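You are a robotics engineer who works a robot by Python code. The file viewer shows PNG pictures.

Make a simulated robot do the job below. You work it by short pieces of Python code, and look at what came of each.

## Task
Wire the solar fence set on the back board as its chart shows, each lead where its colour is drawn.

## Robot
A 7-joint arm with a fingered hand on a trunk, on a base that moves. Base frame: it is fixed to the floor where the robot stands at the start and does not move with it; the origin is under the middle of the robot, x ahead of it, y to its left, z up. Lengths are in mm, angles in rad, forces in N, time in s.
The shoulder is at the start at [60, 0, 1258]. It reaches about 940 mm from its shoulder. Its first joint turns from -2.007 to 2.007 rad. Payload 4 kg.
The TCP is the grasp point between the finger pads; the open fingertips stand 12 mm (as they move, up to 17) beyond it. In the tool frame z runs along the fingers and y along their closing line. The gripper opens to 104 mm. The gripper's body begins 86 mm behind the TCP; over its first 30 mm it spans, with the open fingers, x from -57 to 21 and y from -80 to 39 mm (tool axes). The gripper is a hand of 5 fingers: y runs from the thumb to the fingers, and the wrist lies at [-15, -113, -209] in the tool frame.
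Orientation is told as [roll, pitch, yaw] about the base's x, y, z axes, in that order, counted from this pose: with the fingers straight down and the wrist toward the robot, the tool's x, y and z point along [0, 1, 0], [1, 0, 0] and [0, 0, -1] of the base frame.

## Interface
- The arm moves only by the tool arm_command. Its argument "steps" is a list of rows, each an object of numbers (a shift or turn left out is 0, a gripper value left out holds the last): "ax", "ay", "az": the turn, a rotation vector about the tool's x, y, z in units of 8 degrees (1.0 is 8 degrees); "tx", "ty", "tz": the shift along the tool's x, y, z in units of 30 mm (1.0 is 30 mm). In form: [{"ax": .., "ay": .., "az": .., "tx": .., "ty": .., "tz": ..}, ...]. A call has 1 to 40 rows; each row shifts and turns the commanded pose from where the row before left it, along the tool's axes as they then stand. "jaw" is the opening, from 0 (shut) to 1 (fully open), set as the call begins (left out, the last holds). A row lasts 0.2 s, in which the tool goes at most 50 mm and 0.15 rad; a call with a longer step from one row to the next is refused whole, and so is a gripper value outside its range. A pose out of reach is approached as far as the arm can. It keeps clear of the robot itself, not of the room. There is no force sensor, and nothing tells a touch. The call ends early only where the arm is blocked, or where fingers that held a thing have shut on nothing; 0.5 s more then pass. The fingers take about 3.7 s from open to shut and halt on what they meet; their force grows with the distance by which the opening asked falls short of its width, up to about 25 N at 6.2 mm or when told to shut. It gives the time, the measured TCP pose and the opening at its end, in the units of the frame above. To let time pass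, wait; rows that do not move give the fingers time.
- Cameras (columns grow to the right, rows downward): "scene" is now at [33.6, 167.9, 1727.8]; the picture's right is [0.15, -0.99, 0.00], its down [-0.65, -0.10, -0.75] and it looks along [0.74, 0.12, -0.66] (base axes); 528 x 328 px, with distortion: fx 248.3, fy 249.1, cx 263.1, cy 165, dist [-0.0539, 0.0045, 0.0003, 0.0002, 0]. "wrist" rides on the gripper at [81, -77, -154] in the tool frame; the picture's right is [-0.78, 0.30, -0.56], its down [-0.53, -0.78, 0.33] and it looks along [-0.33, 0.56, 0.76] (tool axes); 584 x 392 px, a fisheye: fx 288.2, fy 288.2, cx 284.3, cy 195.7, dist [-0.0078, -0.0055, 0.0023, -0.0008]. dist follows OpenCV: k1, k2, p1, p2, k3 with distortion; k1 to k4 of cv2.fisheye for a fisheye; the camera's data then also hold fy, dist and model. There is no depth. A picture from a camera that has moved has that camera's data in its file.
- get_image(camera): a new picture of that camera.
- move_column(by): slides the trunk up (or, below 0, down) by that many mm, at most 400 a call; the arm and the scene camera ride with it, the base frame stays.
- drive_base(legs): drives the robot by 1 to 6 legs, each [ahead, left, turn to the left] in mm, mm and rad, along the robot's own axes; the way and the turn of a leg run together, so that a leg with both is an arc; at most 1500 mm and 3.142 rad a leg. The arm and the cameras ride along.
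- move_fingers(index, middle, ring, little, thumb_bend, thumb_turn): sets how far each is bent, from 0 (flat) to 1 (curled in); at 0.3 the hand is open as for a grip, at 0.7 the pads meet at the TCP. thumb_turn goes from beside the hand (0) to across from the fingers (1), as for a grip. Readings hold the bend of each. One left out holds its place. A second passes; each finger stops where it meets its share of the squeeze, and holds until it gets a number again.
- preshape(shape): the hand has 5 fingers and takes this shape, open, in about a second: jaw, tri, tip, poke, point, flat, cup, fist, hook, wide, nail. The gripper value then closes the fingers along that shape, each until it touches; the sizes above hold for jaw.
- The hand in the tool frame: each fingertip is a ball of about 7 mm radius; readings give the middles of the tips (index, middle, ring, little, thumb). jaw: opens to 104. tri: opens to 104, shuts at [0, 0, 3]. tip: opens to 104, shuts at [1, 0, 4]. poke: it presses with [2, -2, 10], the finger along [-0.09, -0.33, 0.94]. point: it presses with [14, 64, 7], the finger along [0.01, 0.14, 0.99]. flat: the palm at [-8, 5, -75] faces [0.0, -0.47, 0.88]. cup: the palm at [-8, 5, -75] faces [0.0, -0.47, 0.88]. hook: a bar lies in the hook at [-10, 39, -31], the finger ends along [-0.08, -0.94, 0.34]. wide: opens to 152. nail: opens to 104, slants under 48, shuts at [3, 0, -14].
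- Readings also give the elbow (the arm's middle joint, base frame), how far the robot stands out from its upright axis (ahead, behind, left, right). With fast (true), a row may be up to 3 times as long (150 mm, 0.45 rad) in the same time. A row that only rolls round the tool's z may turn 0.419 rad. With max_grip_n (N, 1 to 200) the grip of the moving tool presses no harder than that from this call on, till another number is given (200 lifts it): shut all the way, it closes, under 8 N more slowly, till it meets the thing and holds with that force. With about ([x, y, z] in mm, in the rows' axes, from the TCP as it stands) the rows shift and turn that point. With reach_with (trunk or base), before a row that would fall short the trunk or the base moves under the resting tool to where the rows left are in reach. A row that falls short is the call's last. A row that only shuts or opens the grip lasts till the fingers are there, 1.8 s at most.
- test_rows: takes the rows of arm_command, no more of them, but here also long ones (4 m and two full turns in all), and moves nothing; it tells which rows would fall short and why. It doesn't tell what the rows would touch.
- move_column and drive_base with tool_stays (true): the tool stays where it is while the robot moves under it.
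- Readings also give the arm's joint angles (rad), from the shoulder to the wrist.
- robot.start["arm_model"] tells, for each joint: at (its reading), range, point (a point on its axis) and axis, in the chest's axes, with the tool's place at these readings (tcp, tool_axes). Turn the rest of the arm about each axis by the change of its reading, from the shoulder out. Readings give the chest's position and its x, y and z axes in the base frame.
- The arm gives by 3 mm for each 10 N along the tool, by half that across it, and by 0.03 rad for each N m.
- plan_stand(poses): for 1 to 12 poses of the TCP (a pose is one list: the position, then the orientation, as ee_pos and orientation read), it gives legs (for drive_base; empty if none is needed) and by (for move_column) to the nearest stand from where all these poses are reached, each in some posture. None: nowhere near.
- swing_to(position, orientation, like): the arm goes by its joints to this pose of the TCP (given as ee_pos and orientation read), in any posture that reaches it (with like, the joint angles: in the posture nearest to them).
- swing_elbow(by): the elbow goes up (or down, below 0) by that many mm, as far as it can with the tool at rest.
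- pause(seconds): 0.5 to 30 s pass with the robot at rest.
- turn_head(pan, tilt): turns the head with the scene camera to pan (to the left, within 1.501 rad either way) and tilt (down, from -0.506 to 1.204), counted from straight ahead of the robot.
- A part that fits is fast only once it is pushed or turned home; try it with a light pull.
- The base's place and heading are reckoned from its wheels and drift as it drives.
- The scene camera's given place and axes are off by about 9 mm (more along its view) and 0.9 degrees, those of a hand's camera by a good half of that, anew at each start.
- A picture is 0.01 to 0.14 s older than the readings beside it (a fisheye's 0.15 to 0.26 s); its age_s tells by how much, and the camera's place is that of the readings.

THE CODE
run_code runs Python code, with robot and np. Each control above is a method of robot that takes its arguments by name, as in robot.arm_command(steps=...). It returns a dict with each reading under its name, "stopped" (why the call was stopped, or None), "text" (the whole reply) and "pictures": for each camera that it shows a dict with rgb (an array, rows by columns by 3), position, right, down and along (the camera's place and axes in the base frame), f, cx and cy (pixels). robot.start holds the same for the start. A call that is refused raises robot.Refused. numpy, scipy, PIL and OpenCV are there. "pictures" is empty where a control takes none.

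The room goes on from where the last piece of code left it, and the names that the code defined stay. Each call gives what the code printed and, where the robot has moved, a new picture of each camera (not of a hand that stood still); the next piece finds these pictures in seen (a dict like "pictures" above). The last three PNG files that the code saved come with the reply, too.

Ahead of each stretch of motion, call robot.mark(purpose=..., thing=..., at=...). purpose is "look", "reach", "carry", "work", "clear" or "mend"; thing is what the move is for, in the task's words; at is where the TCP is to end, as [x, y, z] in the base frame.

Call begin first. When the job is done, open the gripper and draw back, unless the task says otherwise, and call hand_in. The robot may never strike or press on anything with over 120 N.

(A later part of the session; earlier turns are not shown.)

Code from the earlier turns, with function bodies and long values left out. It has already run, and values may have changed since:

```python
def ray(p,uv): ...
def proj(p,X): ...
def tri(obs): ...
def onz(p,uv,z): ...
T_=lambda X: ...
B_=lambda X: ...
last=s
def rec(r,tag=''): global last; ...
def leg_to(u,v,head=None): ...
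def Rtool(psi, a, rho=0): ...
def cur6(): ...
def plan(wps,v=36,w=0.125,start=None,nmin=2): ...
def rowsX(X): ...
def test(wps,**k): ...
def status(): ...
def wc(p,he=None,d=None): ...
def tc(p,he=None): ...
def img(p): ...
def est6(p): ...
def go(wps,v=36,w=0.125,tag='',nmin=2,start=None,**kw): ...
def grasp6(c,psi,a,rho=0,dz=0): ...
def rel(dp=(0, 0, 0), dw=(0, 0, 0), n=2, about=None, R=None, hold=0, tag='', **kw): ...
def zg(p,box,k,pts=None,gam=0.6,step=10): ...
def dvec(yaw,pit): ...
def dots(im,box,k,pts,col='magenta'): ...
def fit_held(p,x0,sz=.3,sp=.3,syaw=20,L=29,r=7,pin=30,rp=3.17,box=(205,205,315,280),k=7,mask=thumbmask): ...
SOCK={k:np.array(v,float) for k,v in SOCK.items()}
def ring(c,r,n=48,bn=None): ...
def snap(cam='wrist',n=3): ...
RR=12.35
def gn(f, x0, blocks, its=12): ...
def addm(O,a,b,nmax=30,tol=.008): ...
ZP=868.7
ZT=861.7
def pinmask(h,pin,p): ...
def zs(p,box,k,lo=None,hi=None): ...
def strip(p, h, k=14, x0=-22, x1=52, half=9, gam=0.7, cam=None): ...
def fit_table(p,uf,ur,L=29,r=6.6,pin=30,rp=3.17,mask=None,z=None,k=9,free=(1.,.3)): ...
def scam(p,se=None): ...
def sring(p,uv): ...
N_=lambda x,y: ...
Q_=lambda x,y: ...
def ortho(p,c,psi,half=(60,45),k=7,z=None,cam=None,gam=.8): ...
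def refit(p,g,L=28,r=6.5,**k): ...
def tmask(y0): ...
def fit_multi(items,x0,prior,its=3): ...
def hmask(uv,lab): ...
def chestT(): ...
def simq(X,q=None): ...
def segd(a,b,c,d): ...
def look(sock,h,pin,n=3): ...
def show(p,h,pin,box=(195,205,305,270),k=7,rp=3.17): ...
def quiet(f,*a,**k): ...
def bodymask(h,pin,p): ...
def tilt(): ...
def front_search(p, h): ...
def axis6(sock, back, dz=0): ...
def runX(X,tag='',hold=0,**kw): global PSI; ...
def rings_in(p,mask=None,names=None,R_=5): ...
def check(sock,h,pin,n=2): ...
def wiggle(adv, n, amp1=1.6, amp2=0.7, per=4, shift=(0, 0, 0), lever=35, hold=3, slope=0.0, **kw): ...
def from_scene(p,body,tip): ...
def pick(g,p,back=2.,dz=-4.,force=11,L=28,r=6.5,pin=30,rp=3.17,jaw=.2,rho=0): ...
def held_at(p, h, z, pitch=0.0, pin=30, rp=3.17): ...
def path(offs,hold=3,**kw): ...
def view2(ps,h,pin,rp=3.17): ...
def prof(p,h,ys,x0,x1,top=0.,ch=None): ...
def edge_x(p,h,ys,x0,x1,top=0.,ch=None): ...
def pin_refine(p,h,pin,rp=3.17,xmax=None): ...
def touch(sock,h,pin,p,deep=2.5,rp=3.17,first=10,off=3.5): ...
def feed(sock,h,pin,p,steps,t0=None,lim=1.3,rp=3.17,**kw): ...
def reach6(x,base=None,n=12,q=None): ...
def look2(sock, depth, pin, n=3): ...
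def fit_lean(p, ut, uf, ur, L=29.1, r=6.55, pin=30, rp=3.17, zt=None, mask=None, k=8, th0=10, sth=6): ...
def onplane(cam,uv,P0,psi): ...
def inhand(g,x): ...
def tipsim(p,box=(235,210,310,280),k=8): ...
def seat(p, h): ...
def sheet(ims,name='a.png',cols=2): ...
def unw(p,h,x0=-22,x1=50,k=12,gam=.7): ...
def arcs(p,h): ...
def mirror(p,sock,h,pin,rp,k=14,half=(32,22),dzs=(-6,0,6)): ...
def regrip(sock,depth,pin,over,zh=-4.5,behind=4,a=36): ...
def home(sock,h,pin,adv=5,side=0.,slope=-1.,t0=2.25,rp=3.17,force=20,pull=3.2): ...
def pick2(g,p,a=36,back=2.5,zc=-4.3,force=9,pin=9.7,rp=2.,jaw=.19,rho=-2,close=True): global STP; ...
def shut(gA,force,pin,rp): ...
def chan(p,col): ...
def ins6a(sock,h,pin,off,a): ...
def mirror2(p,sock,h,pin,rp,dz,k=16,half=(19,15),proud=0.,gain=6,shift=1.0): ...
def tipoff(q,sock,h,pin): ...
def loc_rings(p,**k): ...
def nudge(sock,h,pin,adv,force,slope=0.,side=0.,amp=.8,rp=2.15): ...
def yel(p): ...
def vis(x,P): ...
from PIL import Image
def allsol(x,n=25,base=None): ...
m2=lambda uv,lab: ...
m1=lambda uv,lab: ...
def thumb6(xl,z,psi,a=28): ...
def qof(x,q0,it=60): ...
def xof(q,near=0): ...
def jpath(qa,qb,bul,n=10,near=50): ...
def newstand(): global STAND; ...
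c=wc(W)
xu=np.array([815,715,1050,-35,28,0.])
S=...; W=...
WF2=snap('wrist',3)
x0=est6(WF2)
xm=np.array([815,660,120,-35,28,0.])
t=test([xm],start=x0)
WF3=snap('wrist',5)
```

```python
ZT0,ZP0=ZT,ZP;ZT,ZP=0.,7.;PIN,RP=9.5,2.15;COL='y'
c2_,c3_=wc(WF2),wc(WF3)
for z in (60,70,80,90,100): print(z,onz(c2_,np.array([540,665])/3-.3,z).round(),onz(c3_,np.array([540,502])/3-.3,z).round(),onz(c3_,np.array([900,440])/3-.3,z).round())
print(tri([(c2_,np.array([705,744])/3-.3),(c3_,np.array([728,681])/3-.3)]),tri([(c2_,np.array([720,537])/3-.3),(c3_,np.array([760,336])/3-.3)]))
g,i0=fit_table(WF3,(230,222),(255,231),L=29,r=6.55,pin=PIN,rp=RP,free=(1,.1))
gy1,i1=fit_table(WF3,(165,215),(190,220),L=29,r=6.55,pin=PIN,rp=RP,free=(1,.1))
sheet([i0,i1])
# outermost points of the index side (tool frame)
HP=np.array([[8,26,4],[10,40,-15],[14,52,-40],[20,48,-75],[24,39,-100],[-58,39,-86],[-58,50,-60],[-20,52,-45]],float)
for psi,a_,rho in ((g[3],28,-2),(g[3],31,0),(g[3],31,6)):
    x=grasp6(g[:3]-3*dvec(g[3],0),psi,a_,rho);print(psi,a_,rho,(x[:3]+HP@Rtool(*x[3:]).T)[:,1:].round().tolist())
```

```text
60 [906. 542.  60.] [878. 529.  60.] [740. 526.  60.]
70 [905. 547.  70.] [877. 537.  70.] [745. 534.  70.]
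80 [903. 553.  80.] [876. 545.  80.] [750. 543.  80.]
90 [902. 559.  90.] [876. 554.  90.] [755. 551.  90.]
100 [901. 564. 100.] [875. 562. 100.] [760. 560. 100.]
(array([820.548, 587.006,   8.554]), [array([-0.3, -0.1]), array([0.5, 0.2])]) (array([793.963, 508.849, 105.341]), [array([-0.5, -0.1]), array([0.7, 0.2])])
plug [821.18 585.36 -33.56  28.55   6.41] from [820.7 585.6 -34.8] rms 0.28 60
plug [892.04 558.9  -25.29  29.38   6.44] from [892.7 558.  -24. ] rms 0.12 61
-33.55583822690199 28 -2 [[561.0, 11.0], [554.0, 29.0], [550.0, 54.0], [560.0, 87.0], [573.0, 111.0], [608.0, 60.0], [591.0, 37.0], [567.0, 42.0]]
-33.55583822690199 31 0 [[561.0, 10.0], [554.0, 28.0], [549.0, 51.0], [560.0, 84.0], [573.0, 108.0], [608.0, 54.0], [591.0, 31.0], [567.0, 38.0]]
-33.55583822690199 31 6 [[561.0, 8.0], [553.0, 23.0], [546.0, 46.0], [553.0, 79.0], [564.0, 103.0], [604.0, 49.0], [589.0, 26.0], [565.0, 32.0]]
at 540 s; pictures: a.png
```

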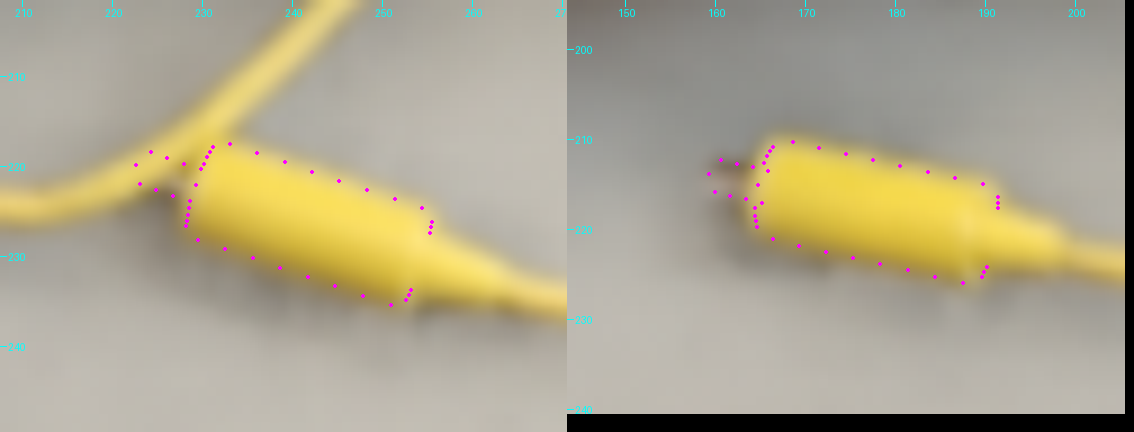

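```python
ct=tc(WF3)
def onx(uv,x):
    d_=ray(ct,np.array(uv,float));return ct['position']+d_*(x-ct['position'][0])/d_[0]
J=[(onx((282,225),0),7),(onx((293,211),2),7.5),(onx((309,191),4),8.5),(onx((358,163),9),11),(onx((358,163),12),11),(onx((358,163),5),11)]
for p_,r_ in J: print(p_.round(),r_)
gp=grasp6(np.r_[(g[:3]-3.5*dvec(g[3],0))[:2],ZP-1],-35.5,36,rho=-3)
hov=gp+np.r_[-22*dvec(g[3],0)+4*dvec(g[3]+90,0)+[0,0,20],0,0,0]
for x in (hov,gp):
    print(x.round(1),[((x[:3]+Rtool(*x[3:])@p_)[1:]-[r_,0]).round().tolist() for p_,r_ in J])
t=test([hov+[-5,25,25,0,0,0],hov,gp],start=est6(WF3))
```

```text
[ 0. 18.  4.] 7
[ 2. 24. -9.] 7.5
[  4.  34. -26.] 8.5
[  9.  28. -76.] 11
[ 12.  23. -79.] 11
[  5.  34. -71.] 11
[799.9 604.2  28.7 -35.5  36.   -3. ] [[582.0, 27.0], [580.0, 39.0], [576.0, 53.0], [595.0, 97.0], [599.0, 101.0], [590.0, 91.0]]
[816.1 588.7   8.7 -35.5  36.   -3. ] [[566.0, 7.0], [564.0, 19.0], [560.0, 33.0], [580.0, 77.0], [583.0, 81.0], [575.0, 71.0]]
6 rows: every row is in reach
fingertips at the last pose, as now bent (base frame): [[351.0, 930.0, 6.0], [315.0, 955.0, 41.0], [297.0, 958.0, 38.0], [284.0, 959.0, 37.0], [351.0, 966.0, 5.0]]
at 540 s; pictures: scene, wrist
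```

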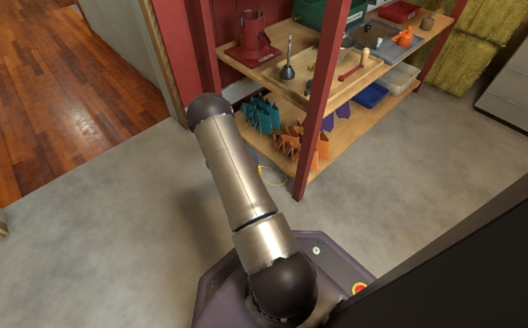

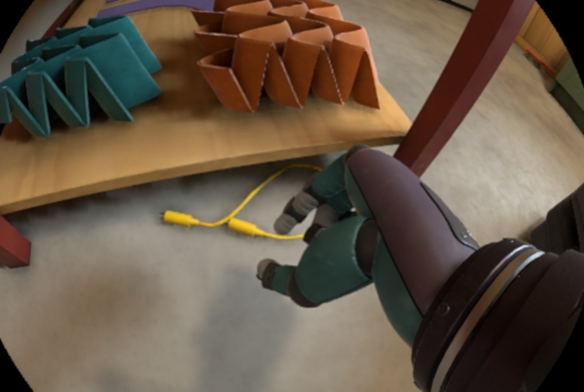

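```python
hov=gp+np.r_[-8*dvec(g[3],0)+7*dvec(g[3]+90,0)+[0,0,24],0,0,0]
go([hov+[-3,25,28,0,-2,0],hov],v=22,start=est6(WF3),hold=3)
W=snap('wrist',4)
g,i0=refit(W,g,L=29,r=6.55,pin=PIN,rp=RP,mask=tmask(255),free=(1,.1))
print(tri([(c2_,np.array([705,744])/3-.3),(c3_,proj(c3_,np.r_[821.18,585.36,6.85])),(wc(W),proj(wc(W),g[:3]))]))
sheet([i0,zg(W,(180,130,400,330),4)])
```

```text
t 541.7 pose [811.2 599.3  31.9 -35.7  35.9  -3.2] gap 22.6 q [0.312, 1.597, -0.18, 1.18, 1.614, -0.682, 0.368] elbow [677. 873. 508.] chest [288. 983. 518.]
   err [-2.05  0.43 -0.81 -0.25 -0.08 -0.21] tilt 1.86
plug [819.91 587.17 -33.71  28.82   6.44] from [821.2 585.4 -33.6] rms 0.26 43
(array([819.874, 584.262,   2.319]), [array([-0.2, -0.2]), array([0.8, 0.7]), array([-0.8, -0.4])])
at 542 s; pictures: scene, wrist, a.png
```

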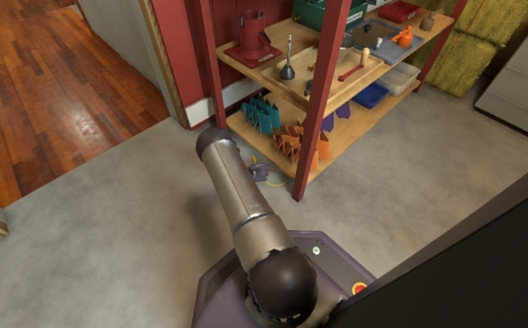

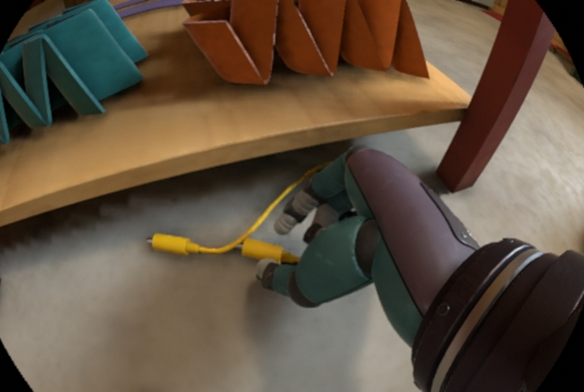

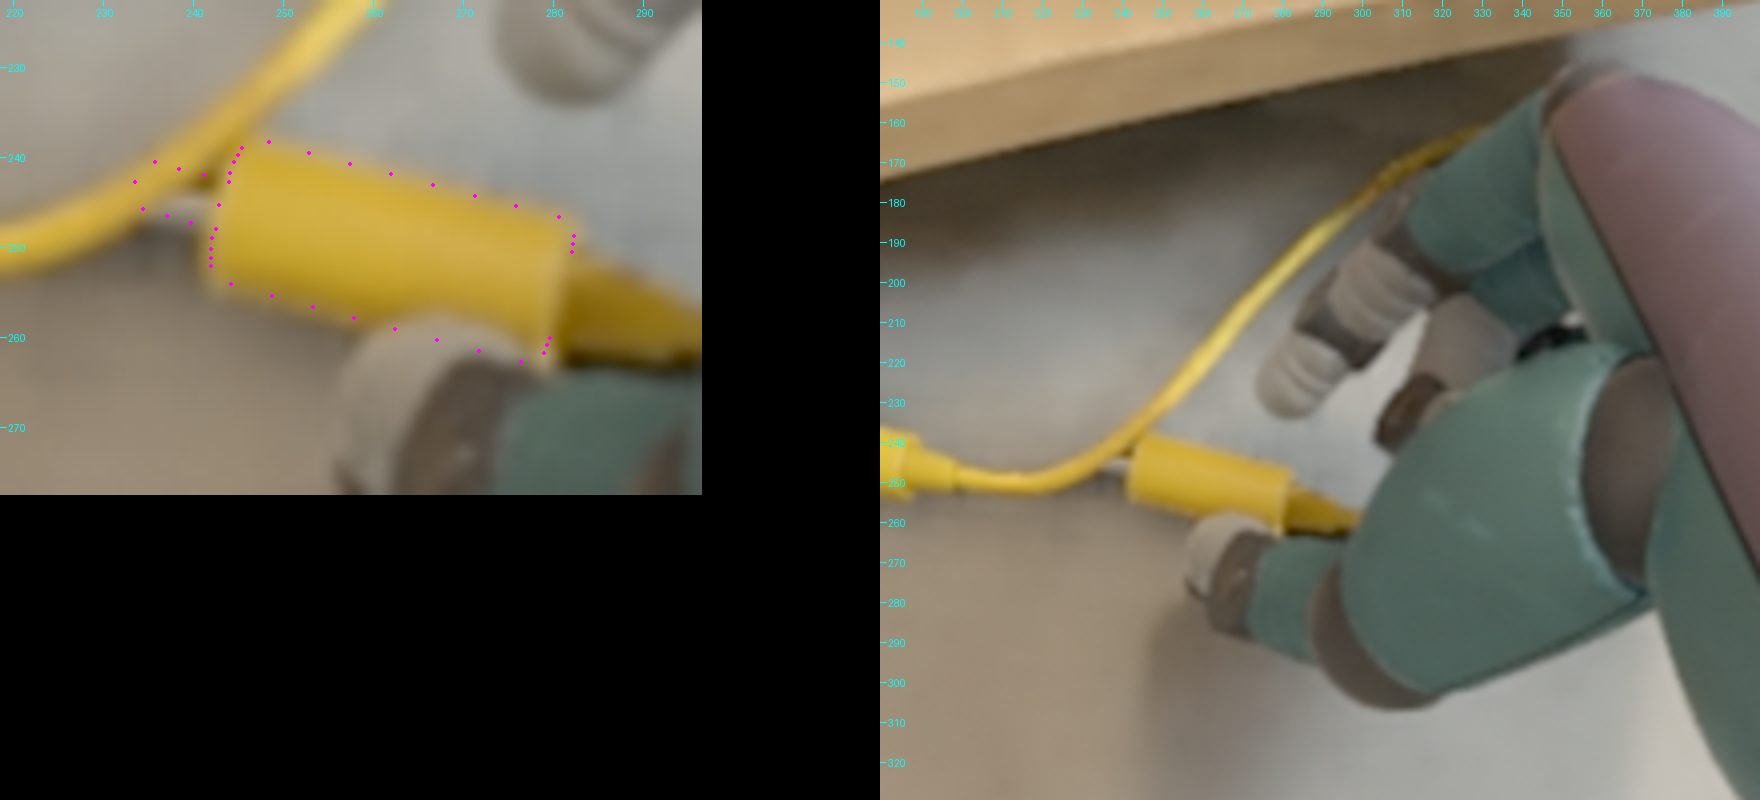

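```python
ZT,ZP=-1.5,5.5
g0=g.copy();g0[:3]=onz(wc(W),proj(wc(W),g[:3]),ZT+6.85)
g,i0=refit(W,g0,L=29,r=6.55,pin=PIN,rp=RP,mask=tmask(255),free=(1,.1))
STP=grasp6(np.r_[(g[:3]-2.5*dvec(g[3],0))[:2],ZP-1.8],g[3]-1,35,rho=-2.5)
go([STP+np.r_[-3*dvec(g[3],0)+[0,0,13],0,0,0],STP],v=8,start=est6(W),hold=2,jaw=.17)
Wa=snap('wrist',3);gA,i1=refit(Wa,g,L=29,r=6.55,pin=PIN,rp=RP,mask=tmask(252),free=(1,.1));hA=inhand(gA,est6(Wa));print('in hand',hA.round(1))
sheet([i1,tipsim(Wa)])
```

```text
plug [819.73 586.38 -33.6   29.06   6.46] from [819.7 586.4 -33.7] rms 0.27 43
t 543.9 pose [815.9 588.7  11.8 -34.3  35.5  -2. ] gap 17.7 q [0.347, 1.653, -0.175, 1.1, 1.6, -0.649, 0.337] elbow [673. 861. 489.] chest [286. 984. 518.]
   err [ 0.43 -0.38  5.35  0.35  0.47  0.49] tilt 0.86
plug [820.48 584.86 -34.32  29.18   6.47] from [819.7 586.4 -33.6] rms 0.42 41
in hand [ 5.3 -1.1 -6.3 -0.   0.6]
543.9 [0.63, 0.93, 0.95, 0.96, 0.63, 1.0] 17.7 [[3.4, -15.4, -3.6], [2.7, 14.6, -1.4]]
at 544 s; pictures: scene, wrist, a.png
```

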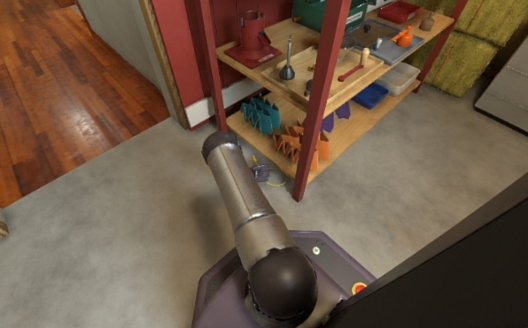

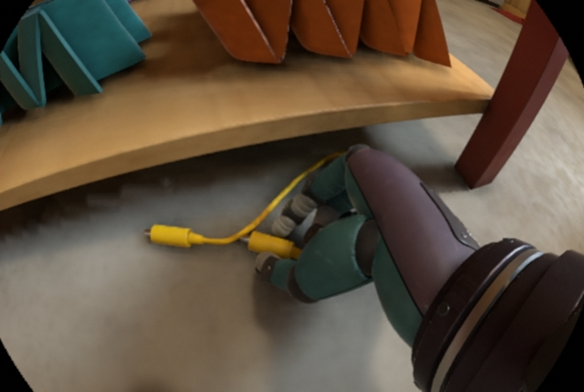

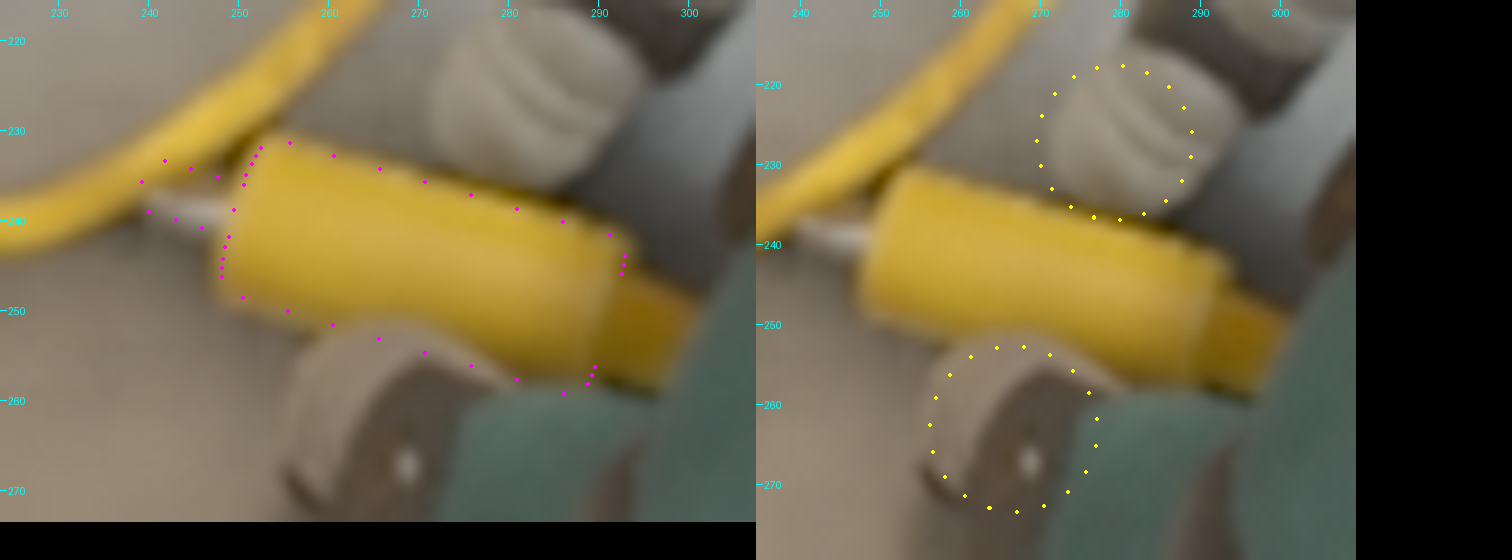

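```python
quiet(rel,[0,0,2.0],n=1,hold=3,jaw=0.0,max_grip_n=4);STP=STP+[0,0,2,0,0,0]
Wb=snap();x=est6(Wb);print(x,tilt())
h0=np.r_[inhand(gA,x),29,6.55];h0[:3]+=(-2.7-h0[2])*np.array([-.17,.46,1])
h,im=fit_held(Wb,h0,L=29,r=6.55,pin=PIN,rp=RP,mask=hmask);seat(Wb,h);sheet([im,tipsim(Wb,(205,205,315,280),7)])
```

```text
[817.286 588.724  11.606 -34.243  35.315  -2.13 ] 1.193488138076135
held [ 4.32  0.85 -2.71 -0.76  0.65 29.05  6.33] rms 0.33 39 tip [28.32  0.53 -2.44]
seat -1.0 sep 23.9 along -1.7 skew -0.7
545.2 [0.66, 0.97, 0.99, 1.0, 0.66, 1.0] 9.5 [[2.6, -11.0, -2.8], [2.6, 12.9, -1.3]]
at 545 s; pictures: scene, wrist, a.png
```

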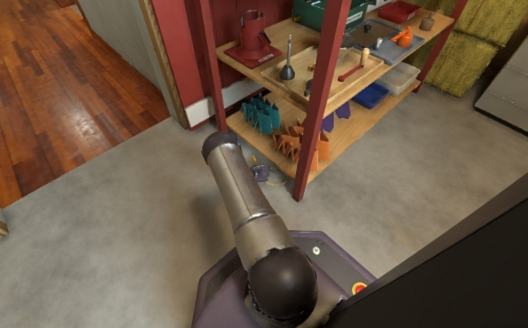

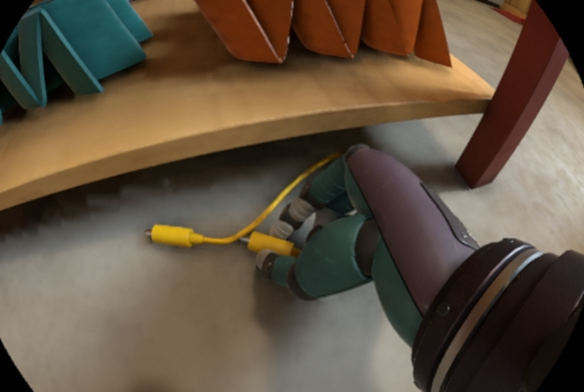

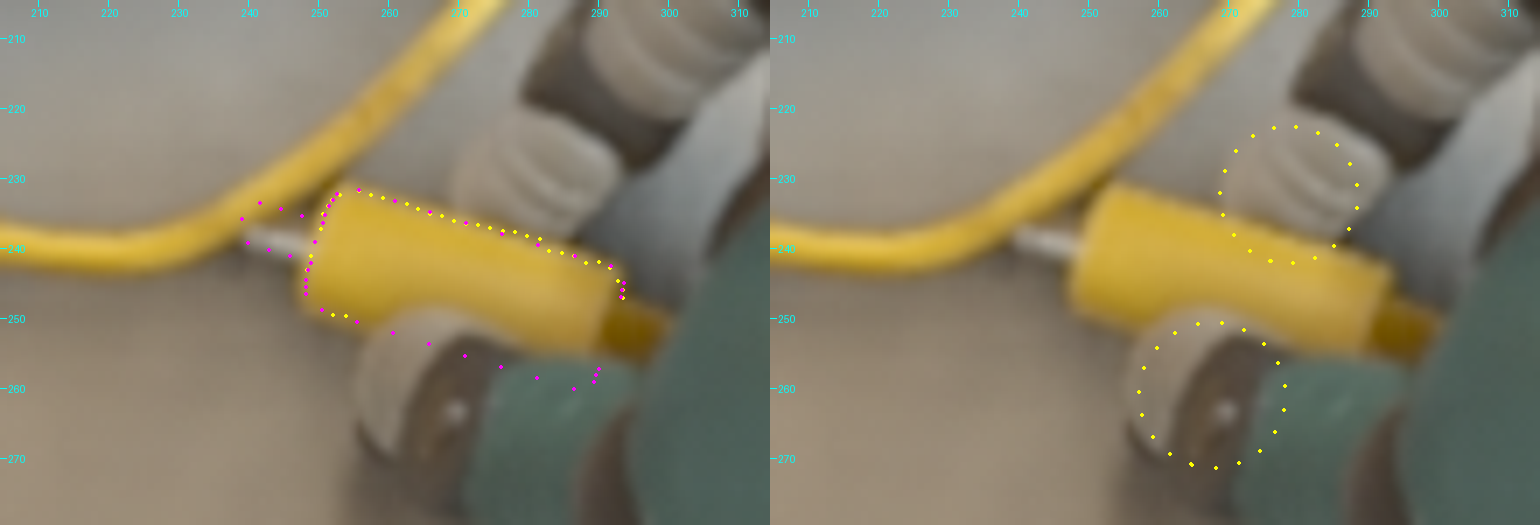

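```python
d=dvec(g[3],0)
wps=[STP+[0,0,6,0,0,1],STP+np.r_[-12*d+[0,3,11],0,0,2],STP+np.r_[-18*d+[0,14,24],0,0,2.5]]
go(wps,v=8,start=STP,hold=0);STP=wps[-1]
W1=snap('wrist',2)
quiet(rel,[0,0,0],n=1,hold=2,jaw=0.0,max_grip_n=10)
W2=snap('wrist',3)
ims=[]
for p in (W1,W2):
    hh,im=fit_held(p,h,L=29,r=6.55,pin=PIN,rp=RP,mask=hmask);seat(p,hh);ims+=[im,tipsim(p,(205,205,315,280),7)]
sheet(ims)
```

```text
t 547.0 pose [801.1 613.4  31.6 -34.4  35.1   0.1] gap 8.9 q [0.293, 1.56, -0.204, 1.274, 1.553, -0.599, 0.468] elbow [681. 879. 523.] chest [287. 984. 519.]
   err [ 0.63  0.38 -0.85  0.23  0.07  0.11] tilt 1.86
held [ 3.83  1.39 -2.76  6.02  0.68 28.41  6.34] rms 0.3 38 tip [27.7   3.91 -2.48]
seat -1.4 sep 24.0 along -1.6 skew 4.6
547.0 [0.65, 0.98, 0.99, 1.0, 0.66, 1.0] 8.9 [[2.6, -11.0, -2.8], [1.9, 13.0, -2.2]]
held [ 4.32  1.13 -2.76 -1.42  0.69 28.31  6.33] rms 0.35 39 tip [28.31  0.54 -2.47]
seat -1.6 sep 23.7 along -1.2 skew 1.1
547.8 [0.66, 0.98, 1.0, 1.0, 0.66, 1.0] 10.1 [[2.6, -11.0, -2.8], [3.6, 12.7, -2.1]]
at 548 s; pictures: scene, wrist, a.png
```

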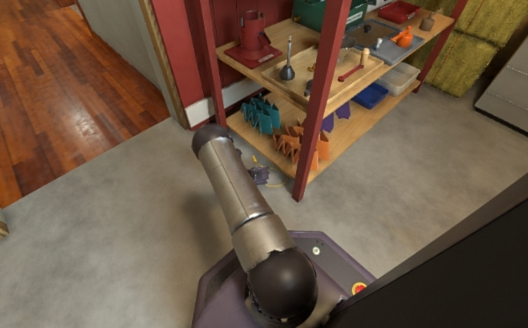

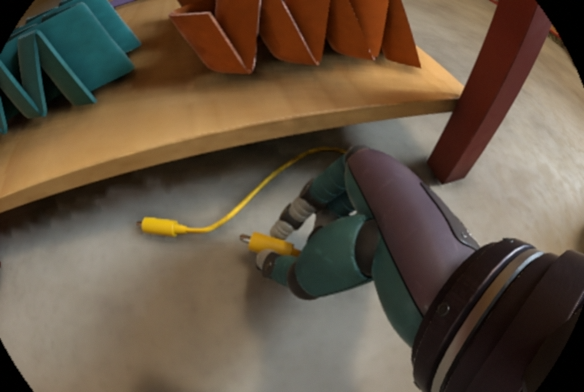

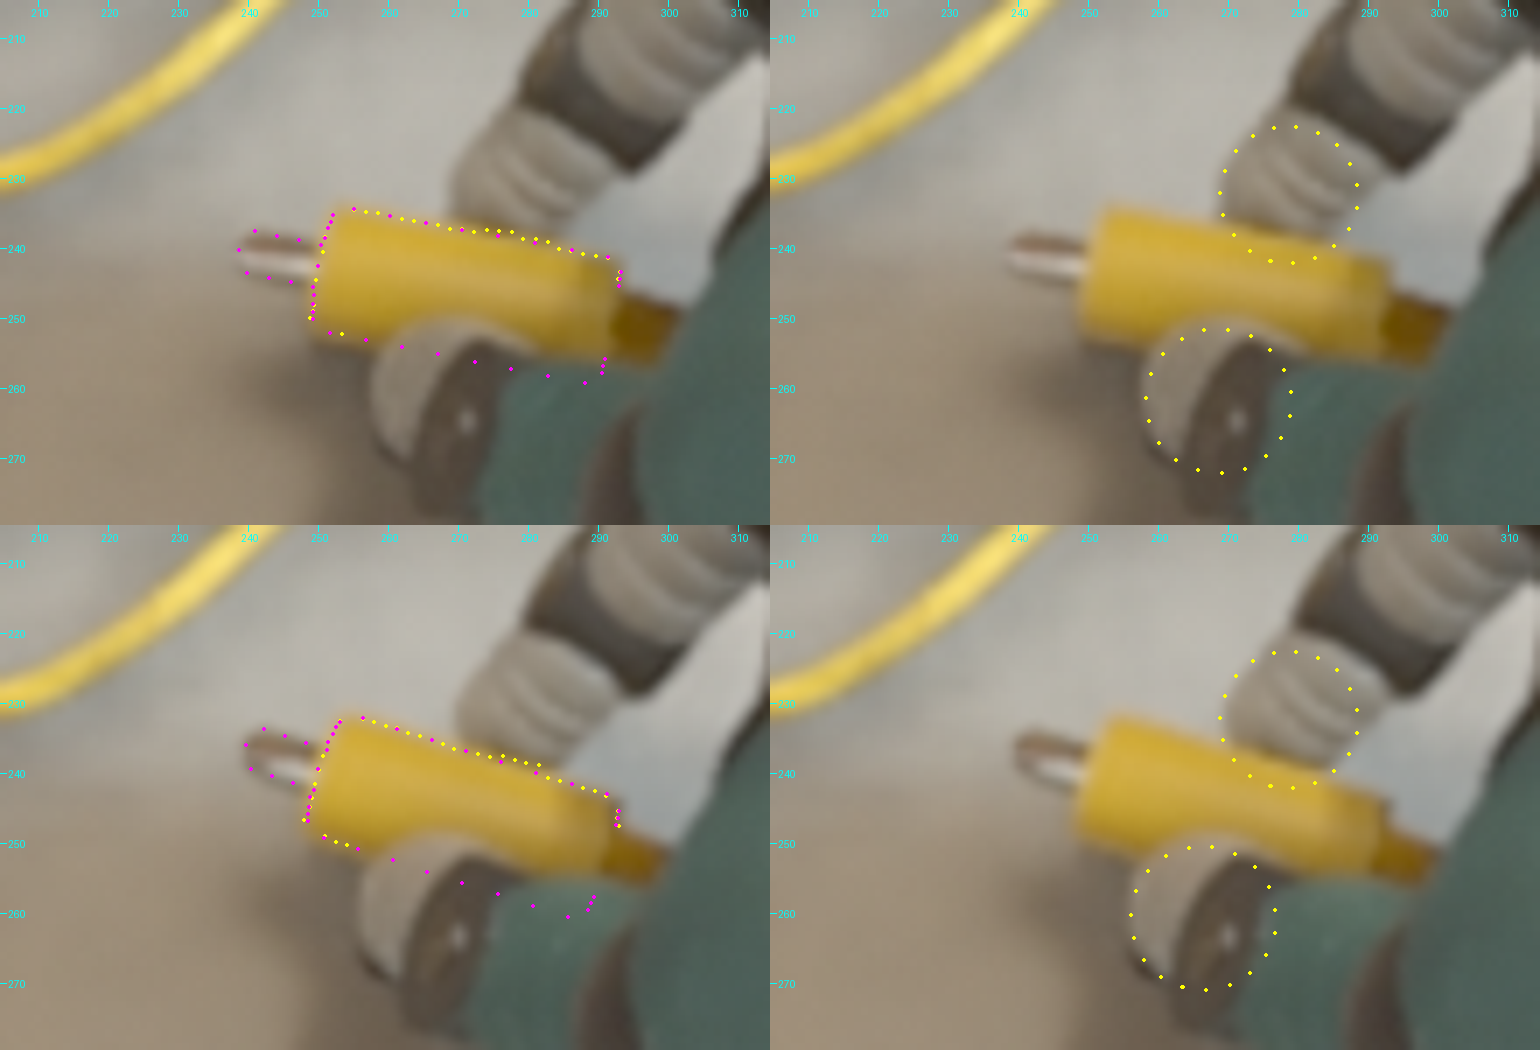

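```python
h=hh.copy();ZT,ZP=ZT0,ZP0;sk='panel'
robot.mark(purpose='carry',thing='yellow lead, first plug to PANEL',at=B_(axis6(sk,25)[:3]).round().tolist())
wps=[[835,715,105,-26,34,0],[895,820,245,-10,34,0],[930,870,335,0,34,0]]
X1=plan(wps,v=20,w=.1,start=STP)
zs_=np.r_[335+np.cumsum(np.linspace(7,2.5,12))]
X=np.r_[X1,[[930,870,z,0,34,0] for z in zs_]];print(len(X),X[-1])
t=robot.test_rows(steps=rowsX(X));print(t['text'])
if 'would fall short' not in t['text']:
    runX(X,hold=0);STP=X[-1]
W=snap('wrist',1);S=snap('scene',1)
hh,im=fit_held(W,h,L=29,r=6.55,pin=PIN,rp=RP,mask=hmask);seat(W,hh);sheet([im,zg(S,(120,60,320,260),4,gam=.8)])
```

```text
36 [930. 870. 392.   0.  34.   0.]
every row is in reach
fingertips at the last pose, as now bent (base frame): [[297.0, 1238.0, 390.0], [255.0, 1227.0, 433.0], [238.0, 1218.0, 430.0], [227.0, 1213.0, 428.0], [283.0, 1258.0, 391.0]]
t 555.2 pose [929.8 870.8 392.2   0.   33.9   0. ] gap 10.1 q [0.035, 0.634, 0.065, 1.698, 1.82, -0.712, -0.335] elbow [554. 975. 800.] chest [287. 984. 516.]
   err [-0.19  0.78  0.2   0.01 -0.08  0.  ] tilt 1.64
held [ 4.35  1.27 -2.8  -3.29  0.73 28.15  6.51] rms 0.21 39 tip [28.31 -0.11 -2.49]
seat -2.0 sep 23.7 along -1.2 skew -0.7
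at 555 s; pictures: scene, wrist, a.png
```

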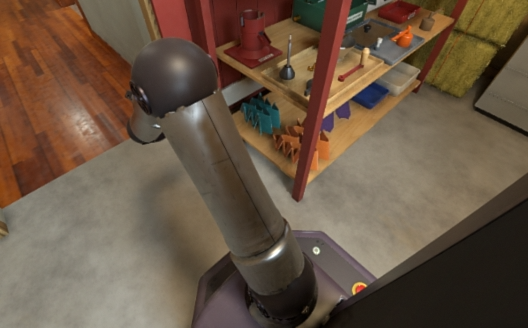

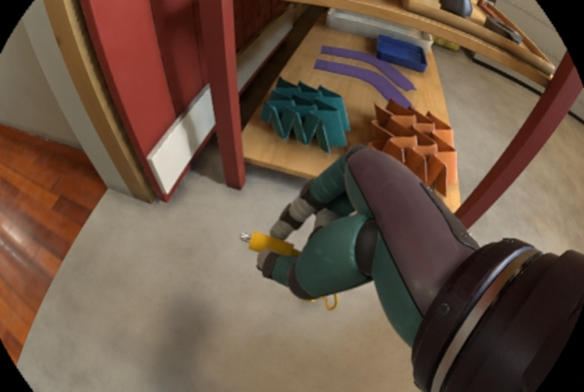

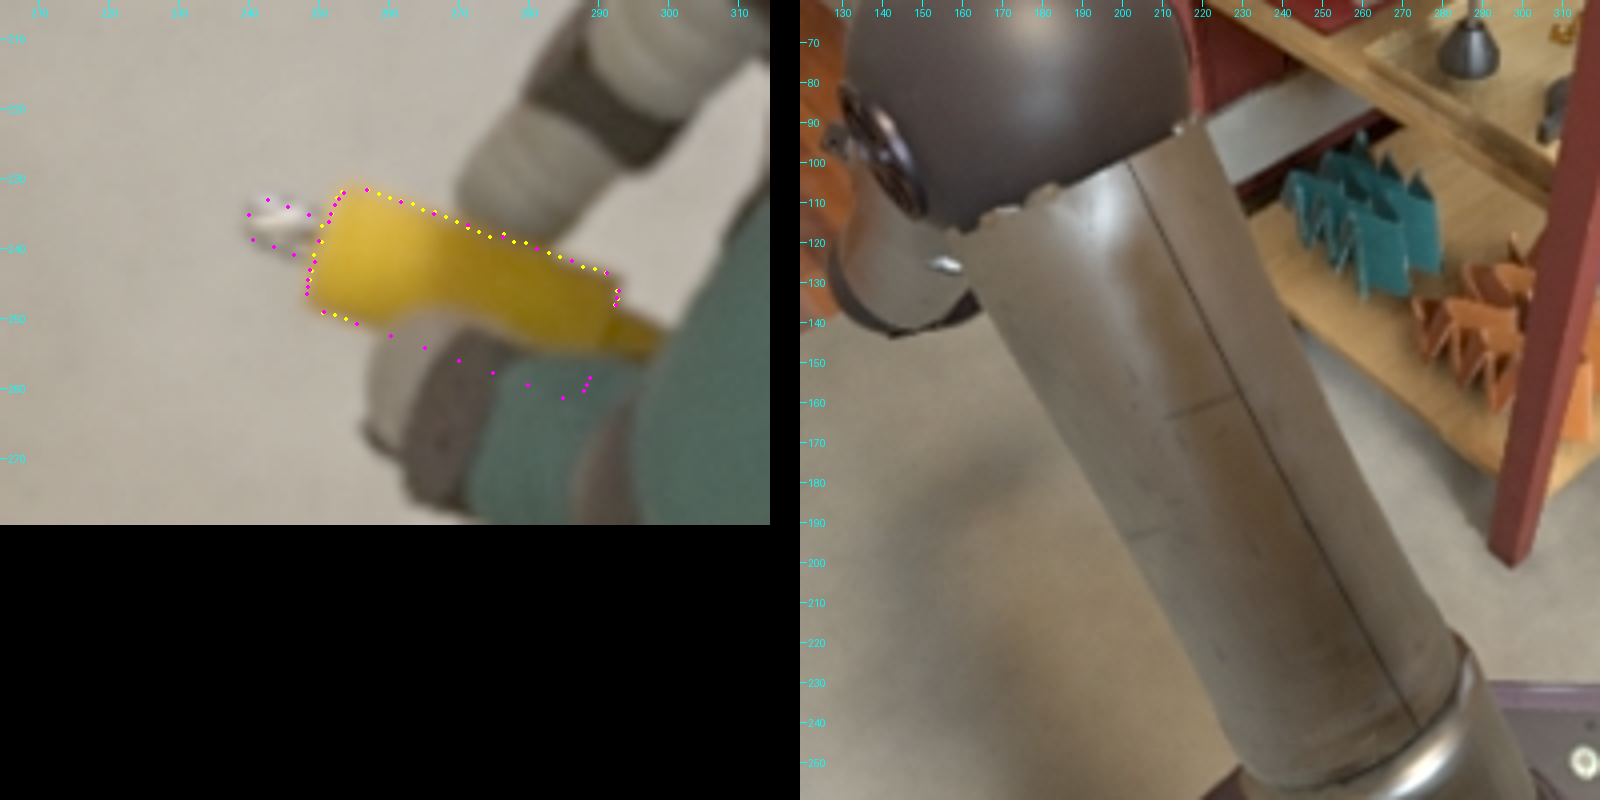

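```python
h=hh.copy()
def seatnow():
    W=snap('wrist',1);hh,im=quiet(fit_held,W,h,L=29,r=6.55,pin=PIN,rp=RP,mask=hmask);s_=seat(W,hh);return W,hh,im,s_
ims=[]
r=rec(robot.move_column(by=400));status();W,hh,im,s_=seatnow();ims.append(im)
if s_>-4.5 and not r['stopped']:
    r=rec(robot.move_column(by=342));status();W,hh,im,s_=seatnow();ims.append(im)
    if s_>-4.5 and not r['stopped']:
        x0=cur6();STP=np.array([975,870,1300,0,34,0.])
        go([STP],v=14,start=x0);W,hh,im,s_=seatnow();ims.append(im)
        rec(robot.turn_head(pan=-0.3,tilt=0.723))
S=snap('scene',1);sheet(ims+[zg(S,(160,80,400,280),3,gam=.8)])
```

```text
t 561.2 pose [929.1 870.6 791.1   0.   33.9   0. ] gap 10.1 q [0.016, 0.634, 0.038, 1.702, 1.829, -0.7, -0.333] elbow [ 554.  979. 1200.] chest [288. 984. 918.]
seat -1.7 sep 23.7 along -1.2 skew -1.1
t 566.0 pose [ 929.9  871.3 1133.2    0.    33.9    0. ] gap 10.1 q [0.016, 0.635, 0.038, 1.702, 1.829, -0.7, -0.333] elbow [ 552.  976. 1541.] chest [ 288.  984. 1259.]
seat -1.7 sep 23.7 along -1.3 skew -0.7
t 570.1 pose [ 973.1  870.  1299.3    0.    33.9    0.1] gap 10.1 q [0.129, 0.503, 0.204, 1.367, 2.157, -0.962, -0.88] elbow [ 514.  962. 1567.] chest [ 288.  984. 1259.]
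   err [-1.89 -0.02 -0.7   0.01 -0.08  0.11] tilt 1.64
seat -1.6 sep 23.7 along -1.1 skew -0.5
at 572 s; pictures: scene, wrist, a.png
```

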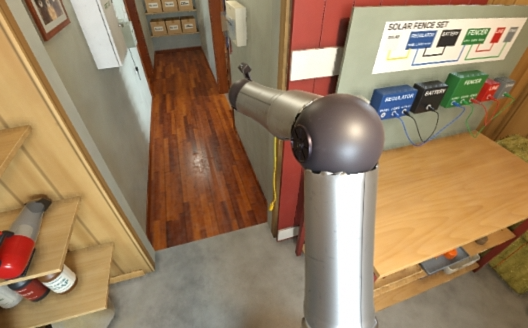

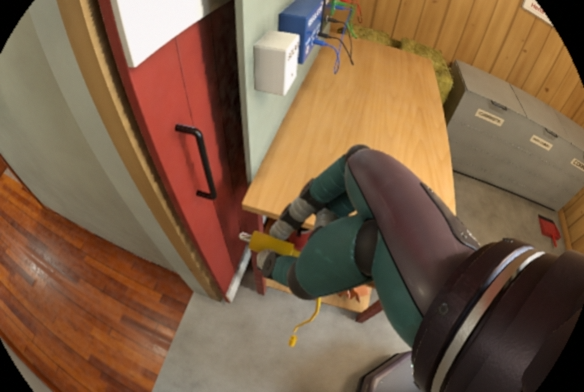

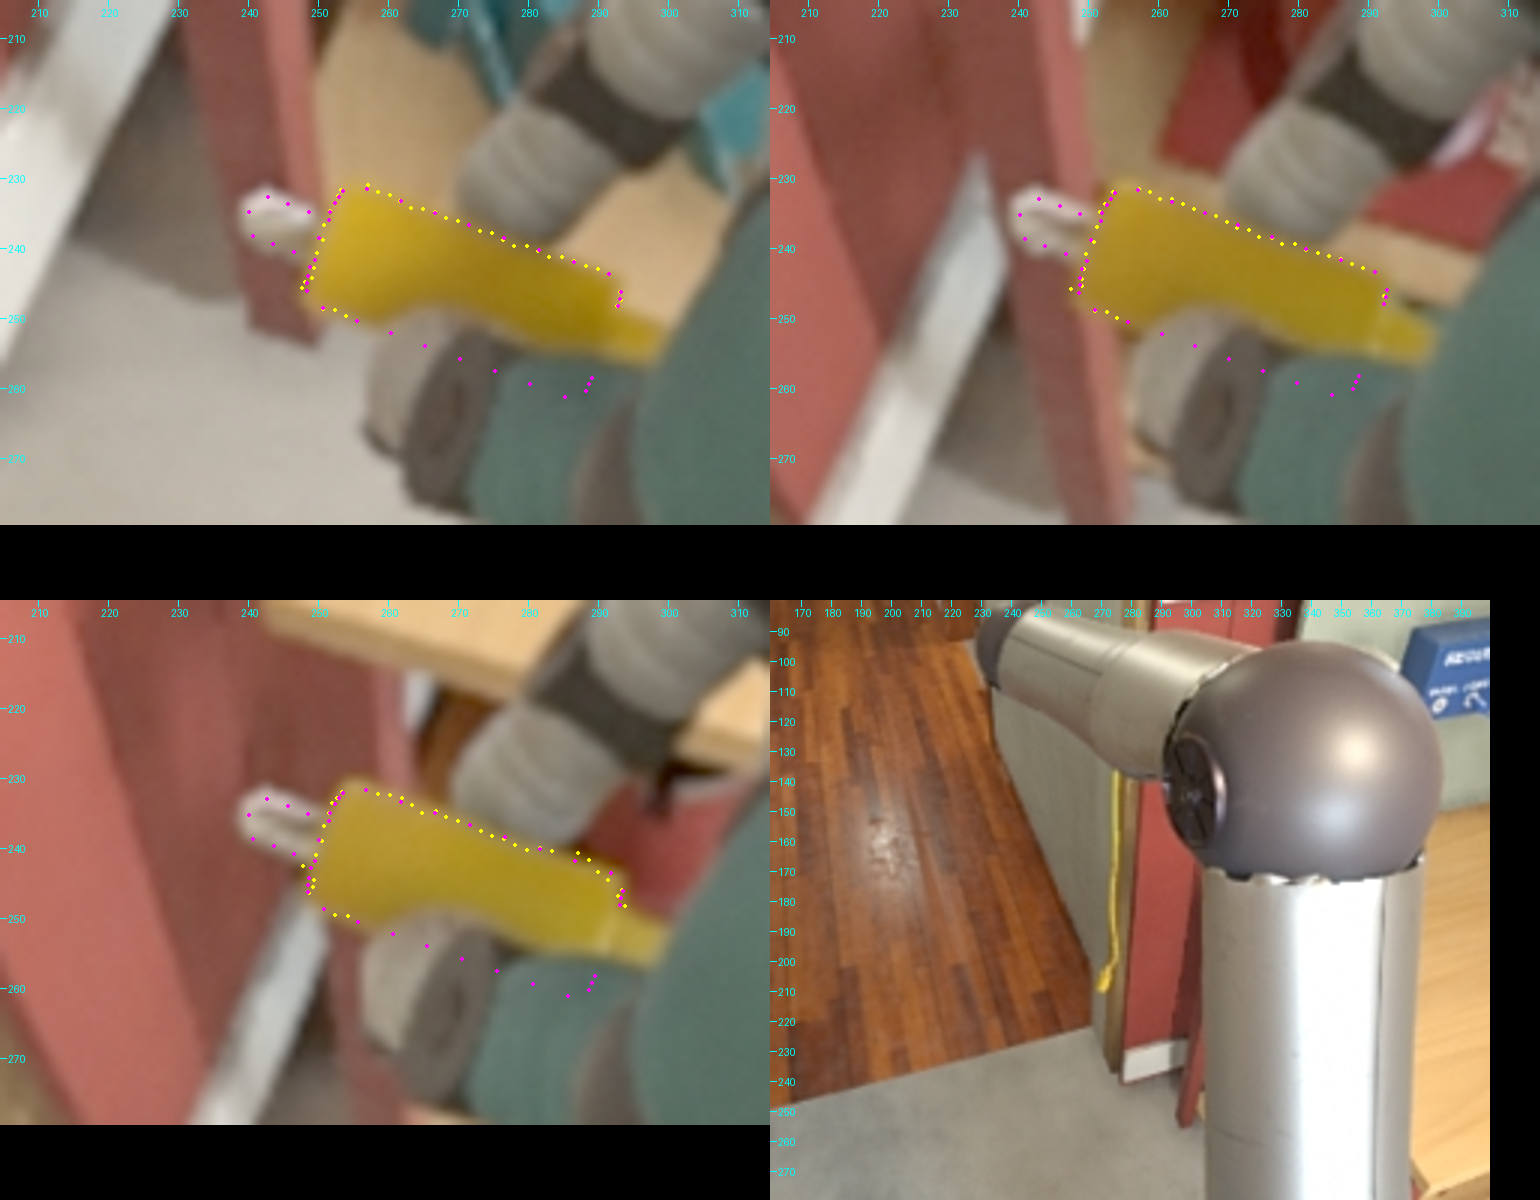

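```python
h=hh.copy()
leg=leg_to(262,555,head=last['robot x, y, heading'][2]);print(leg)
r=rec(robot.drive_base(legs=[leg]));status();print(r['robot x, y, heading'])
newstand()
W,hh,im,s_=seatnow();S=snap('scene',1)
c=wc(W);print({n:proj(c,SOCK[n]).round(1) for n in ('solar','panel','load')})
sheet([im,zg(W,(100,60,340,392),3,gam=.9)])
```

```text
[-21.710963553297514, -429.8921685122828, 0.0]
t 577.4 pose [ 948.   430.4 1300.3   -0.2   34.4   -0.1] gap 10.1 q [0.127, 0.501, 0.201, 1.372, 2.149, -0.956, -0.869] elbow [ 484.  527. 1568.] chest [ 262.  549. 1259.]
[-89.2, 601.3, 0.577]
OFF [-3.953 -5.27   6.74 ]
seat -1.7 sep 23.7 along -1.2 skew -1.2
{'solar': array([173.9, 262.3]), 'panel': array([219.2, 177.6]), 'load': array([235.5, 149.4])}
at 578 s; pictures: scene, wrist, a.png
```

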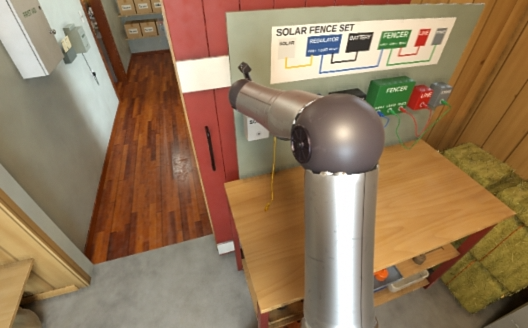

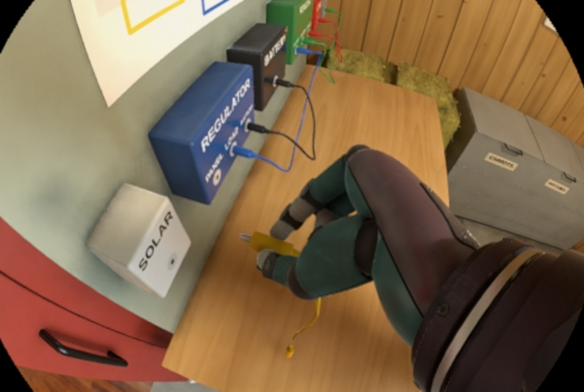

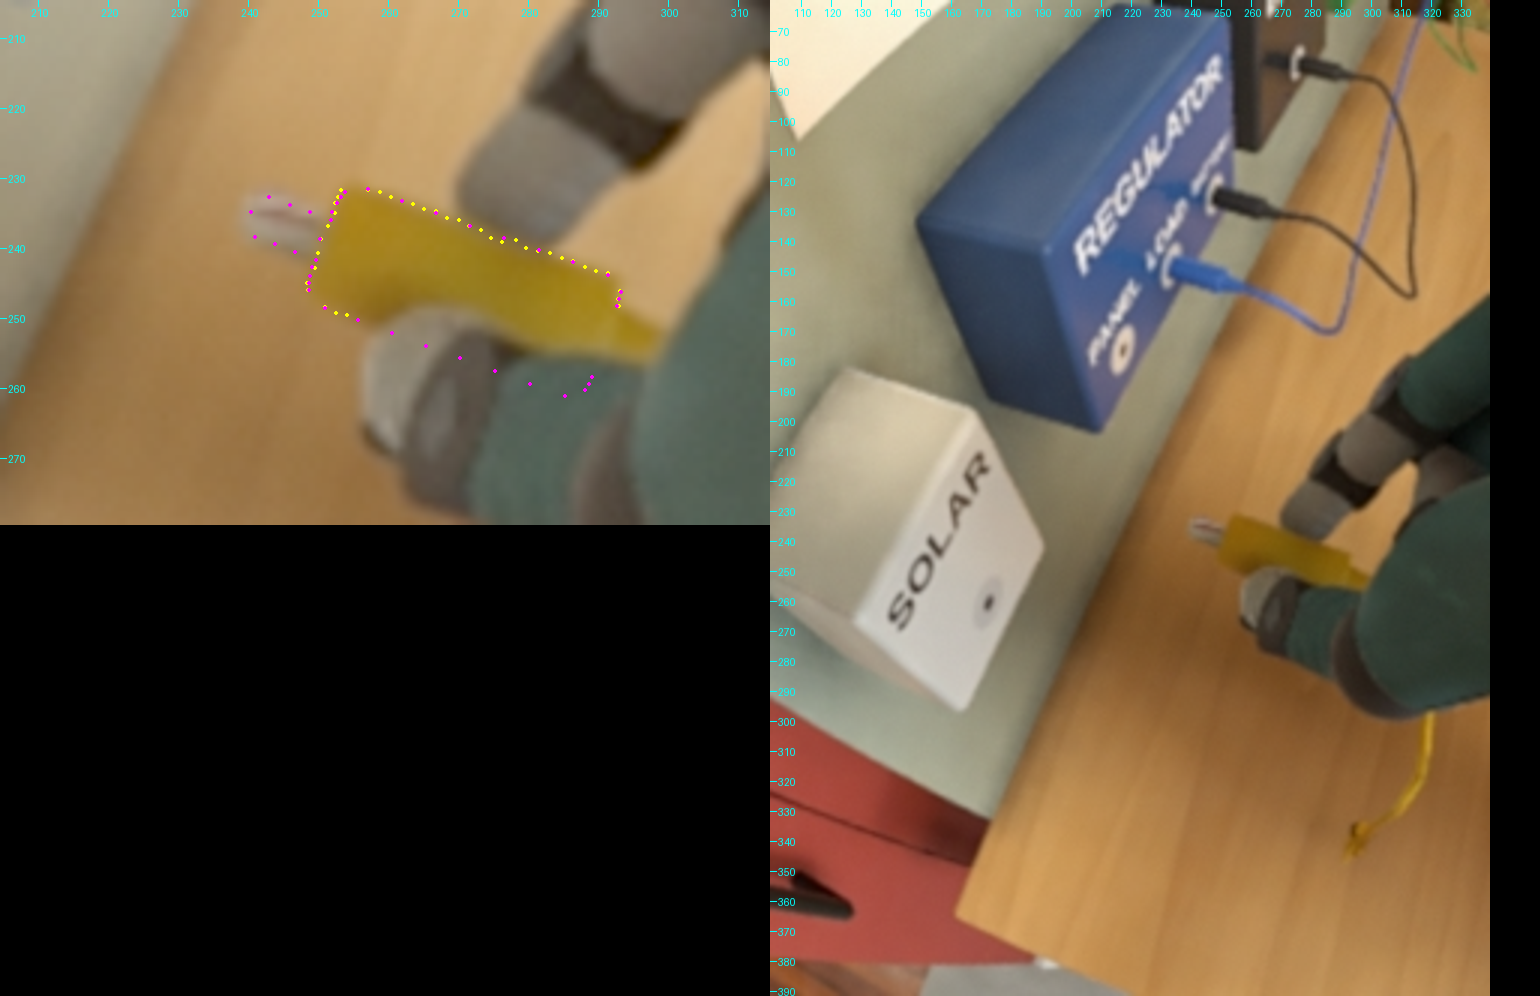

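```python
WS1=snap('wrist',8);SS1=snap('scene',4)
rings_in(WS1,None,['panel'],R_=6)
c=wc(WS1)
ims=[]
for n in ('solar','panel','load','rbat'):
    uv=proj(c,SOCK[n]);bx=(int(uv[0]-16),int(uv[1]-16),int(uv[0]+16),int(uv[1]+16));ims.append(dots(zs(WS1,bx,18),bx,18,proj(c,ring(SOCK[n],RR))))
sheet(ims)
```

```text
panel uv [216.67 176.66] v,z,r [ 295.13 1165.63   12.03] rms 0.19 48
at 581 s; pictures: a.png
```

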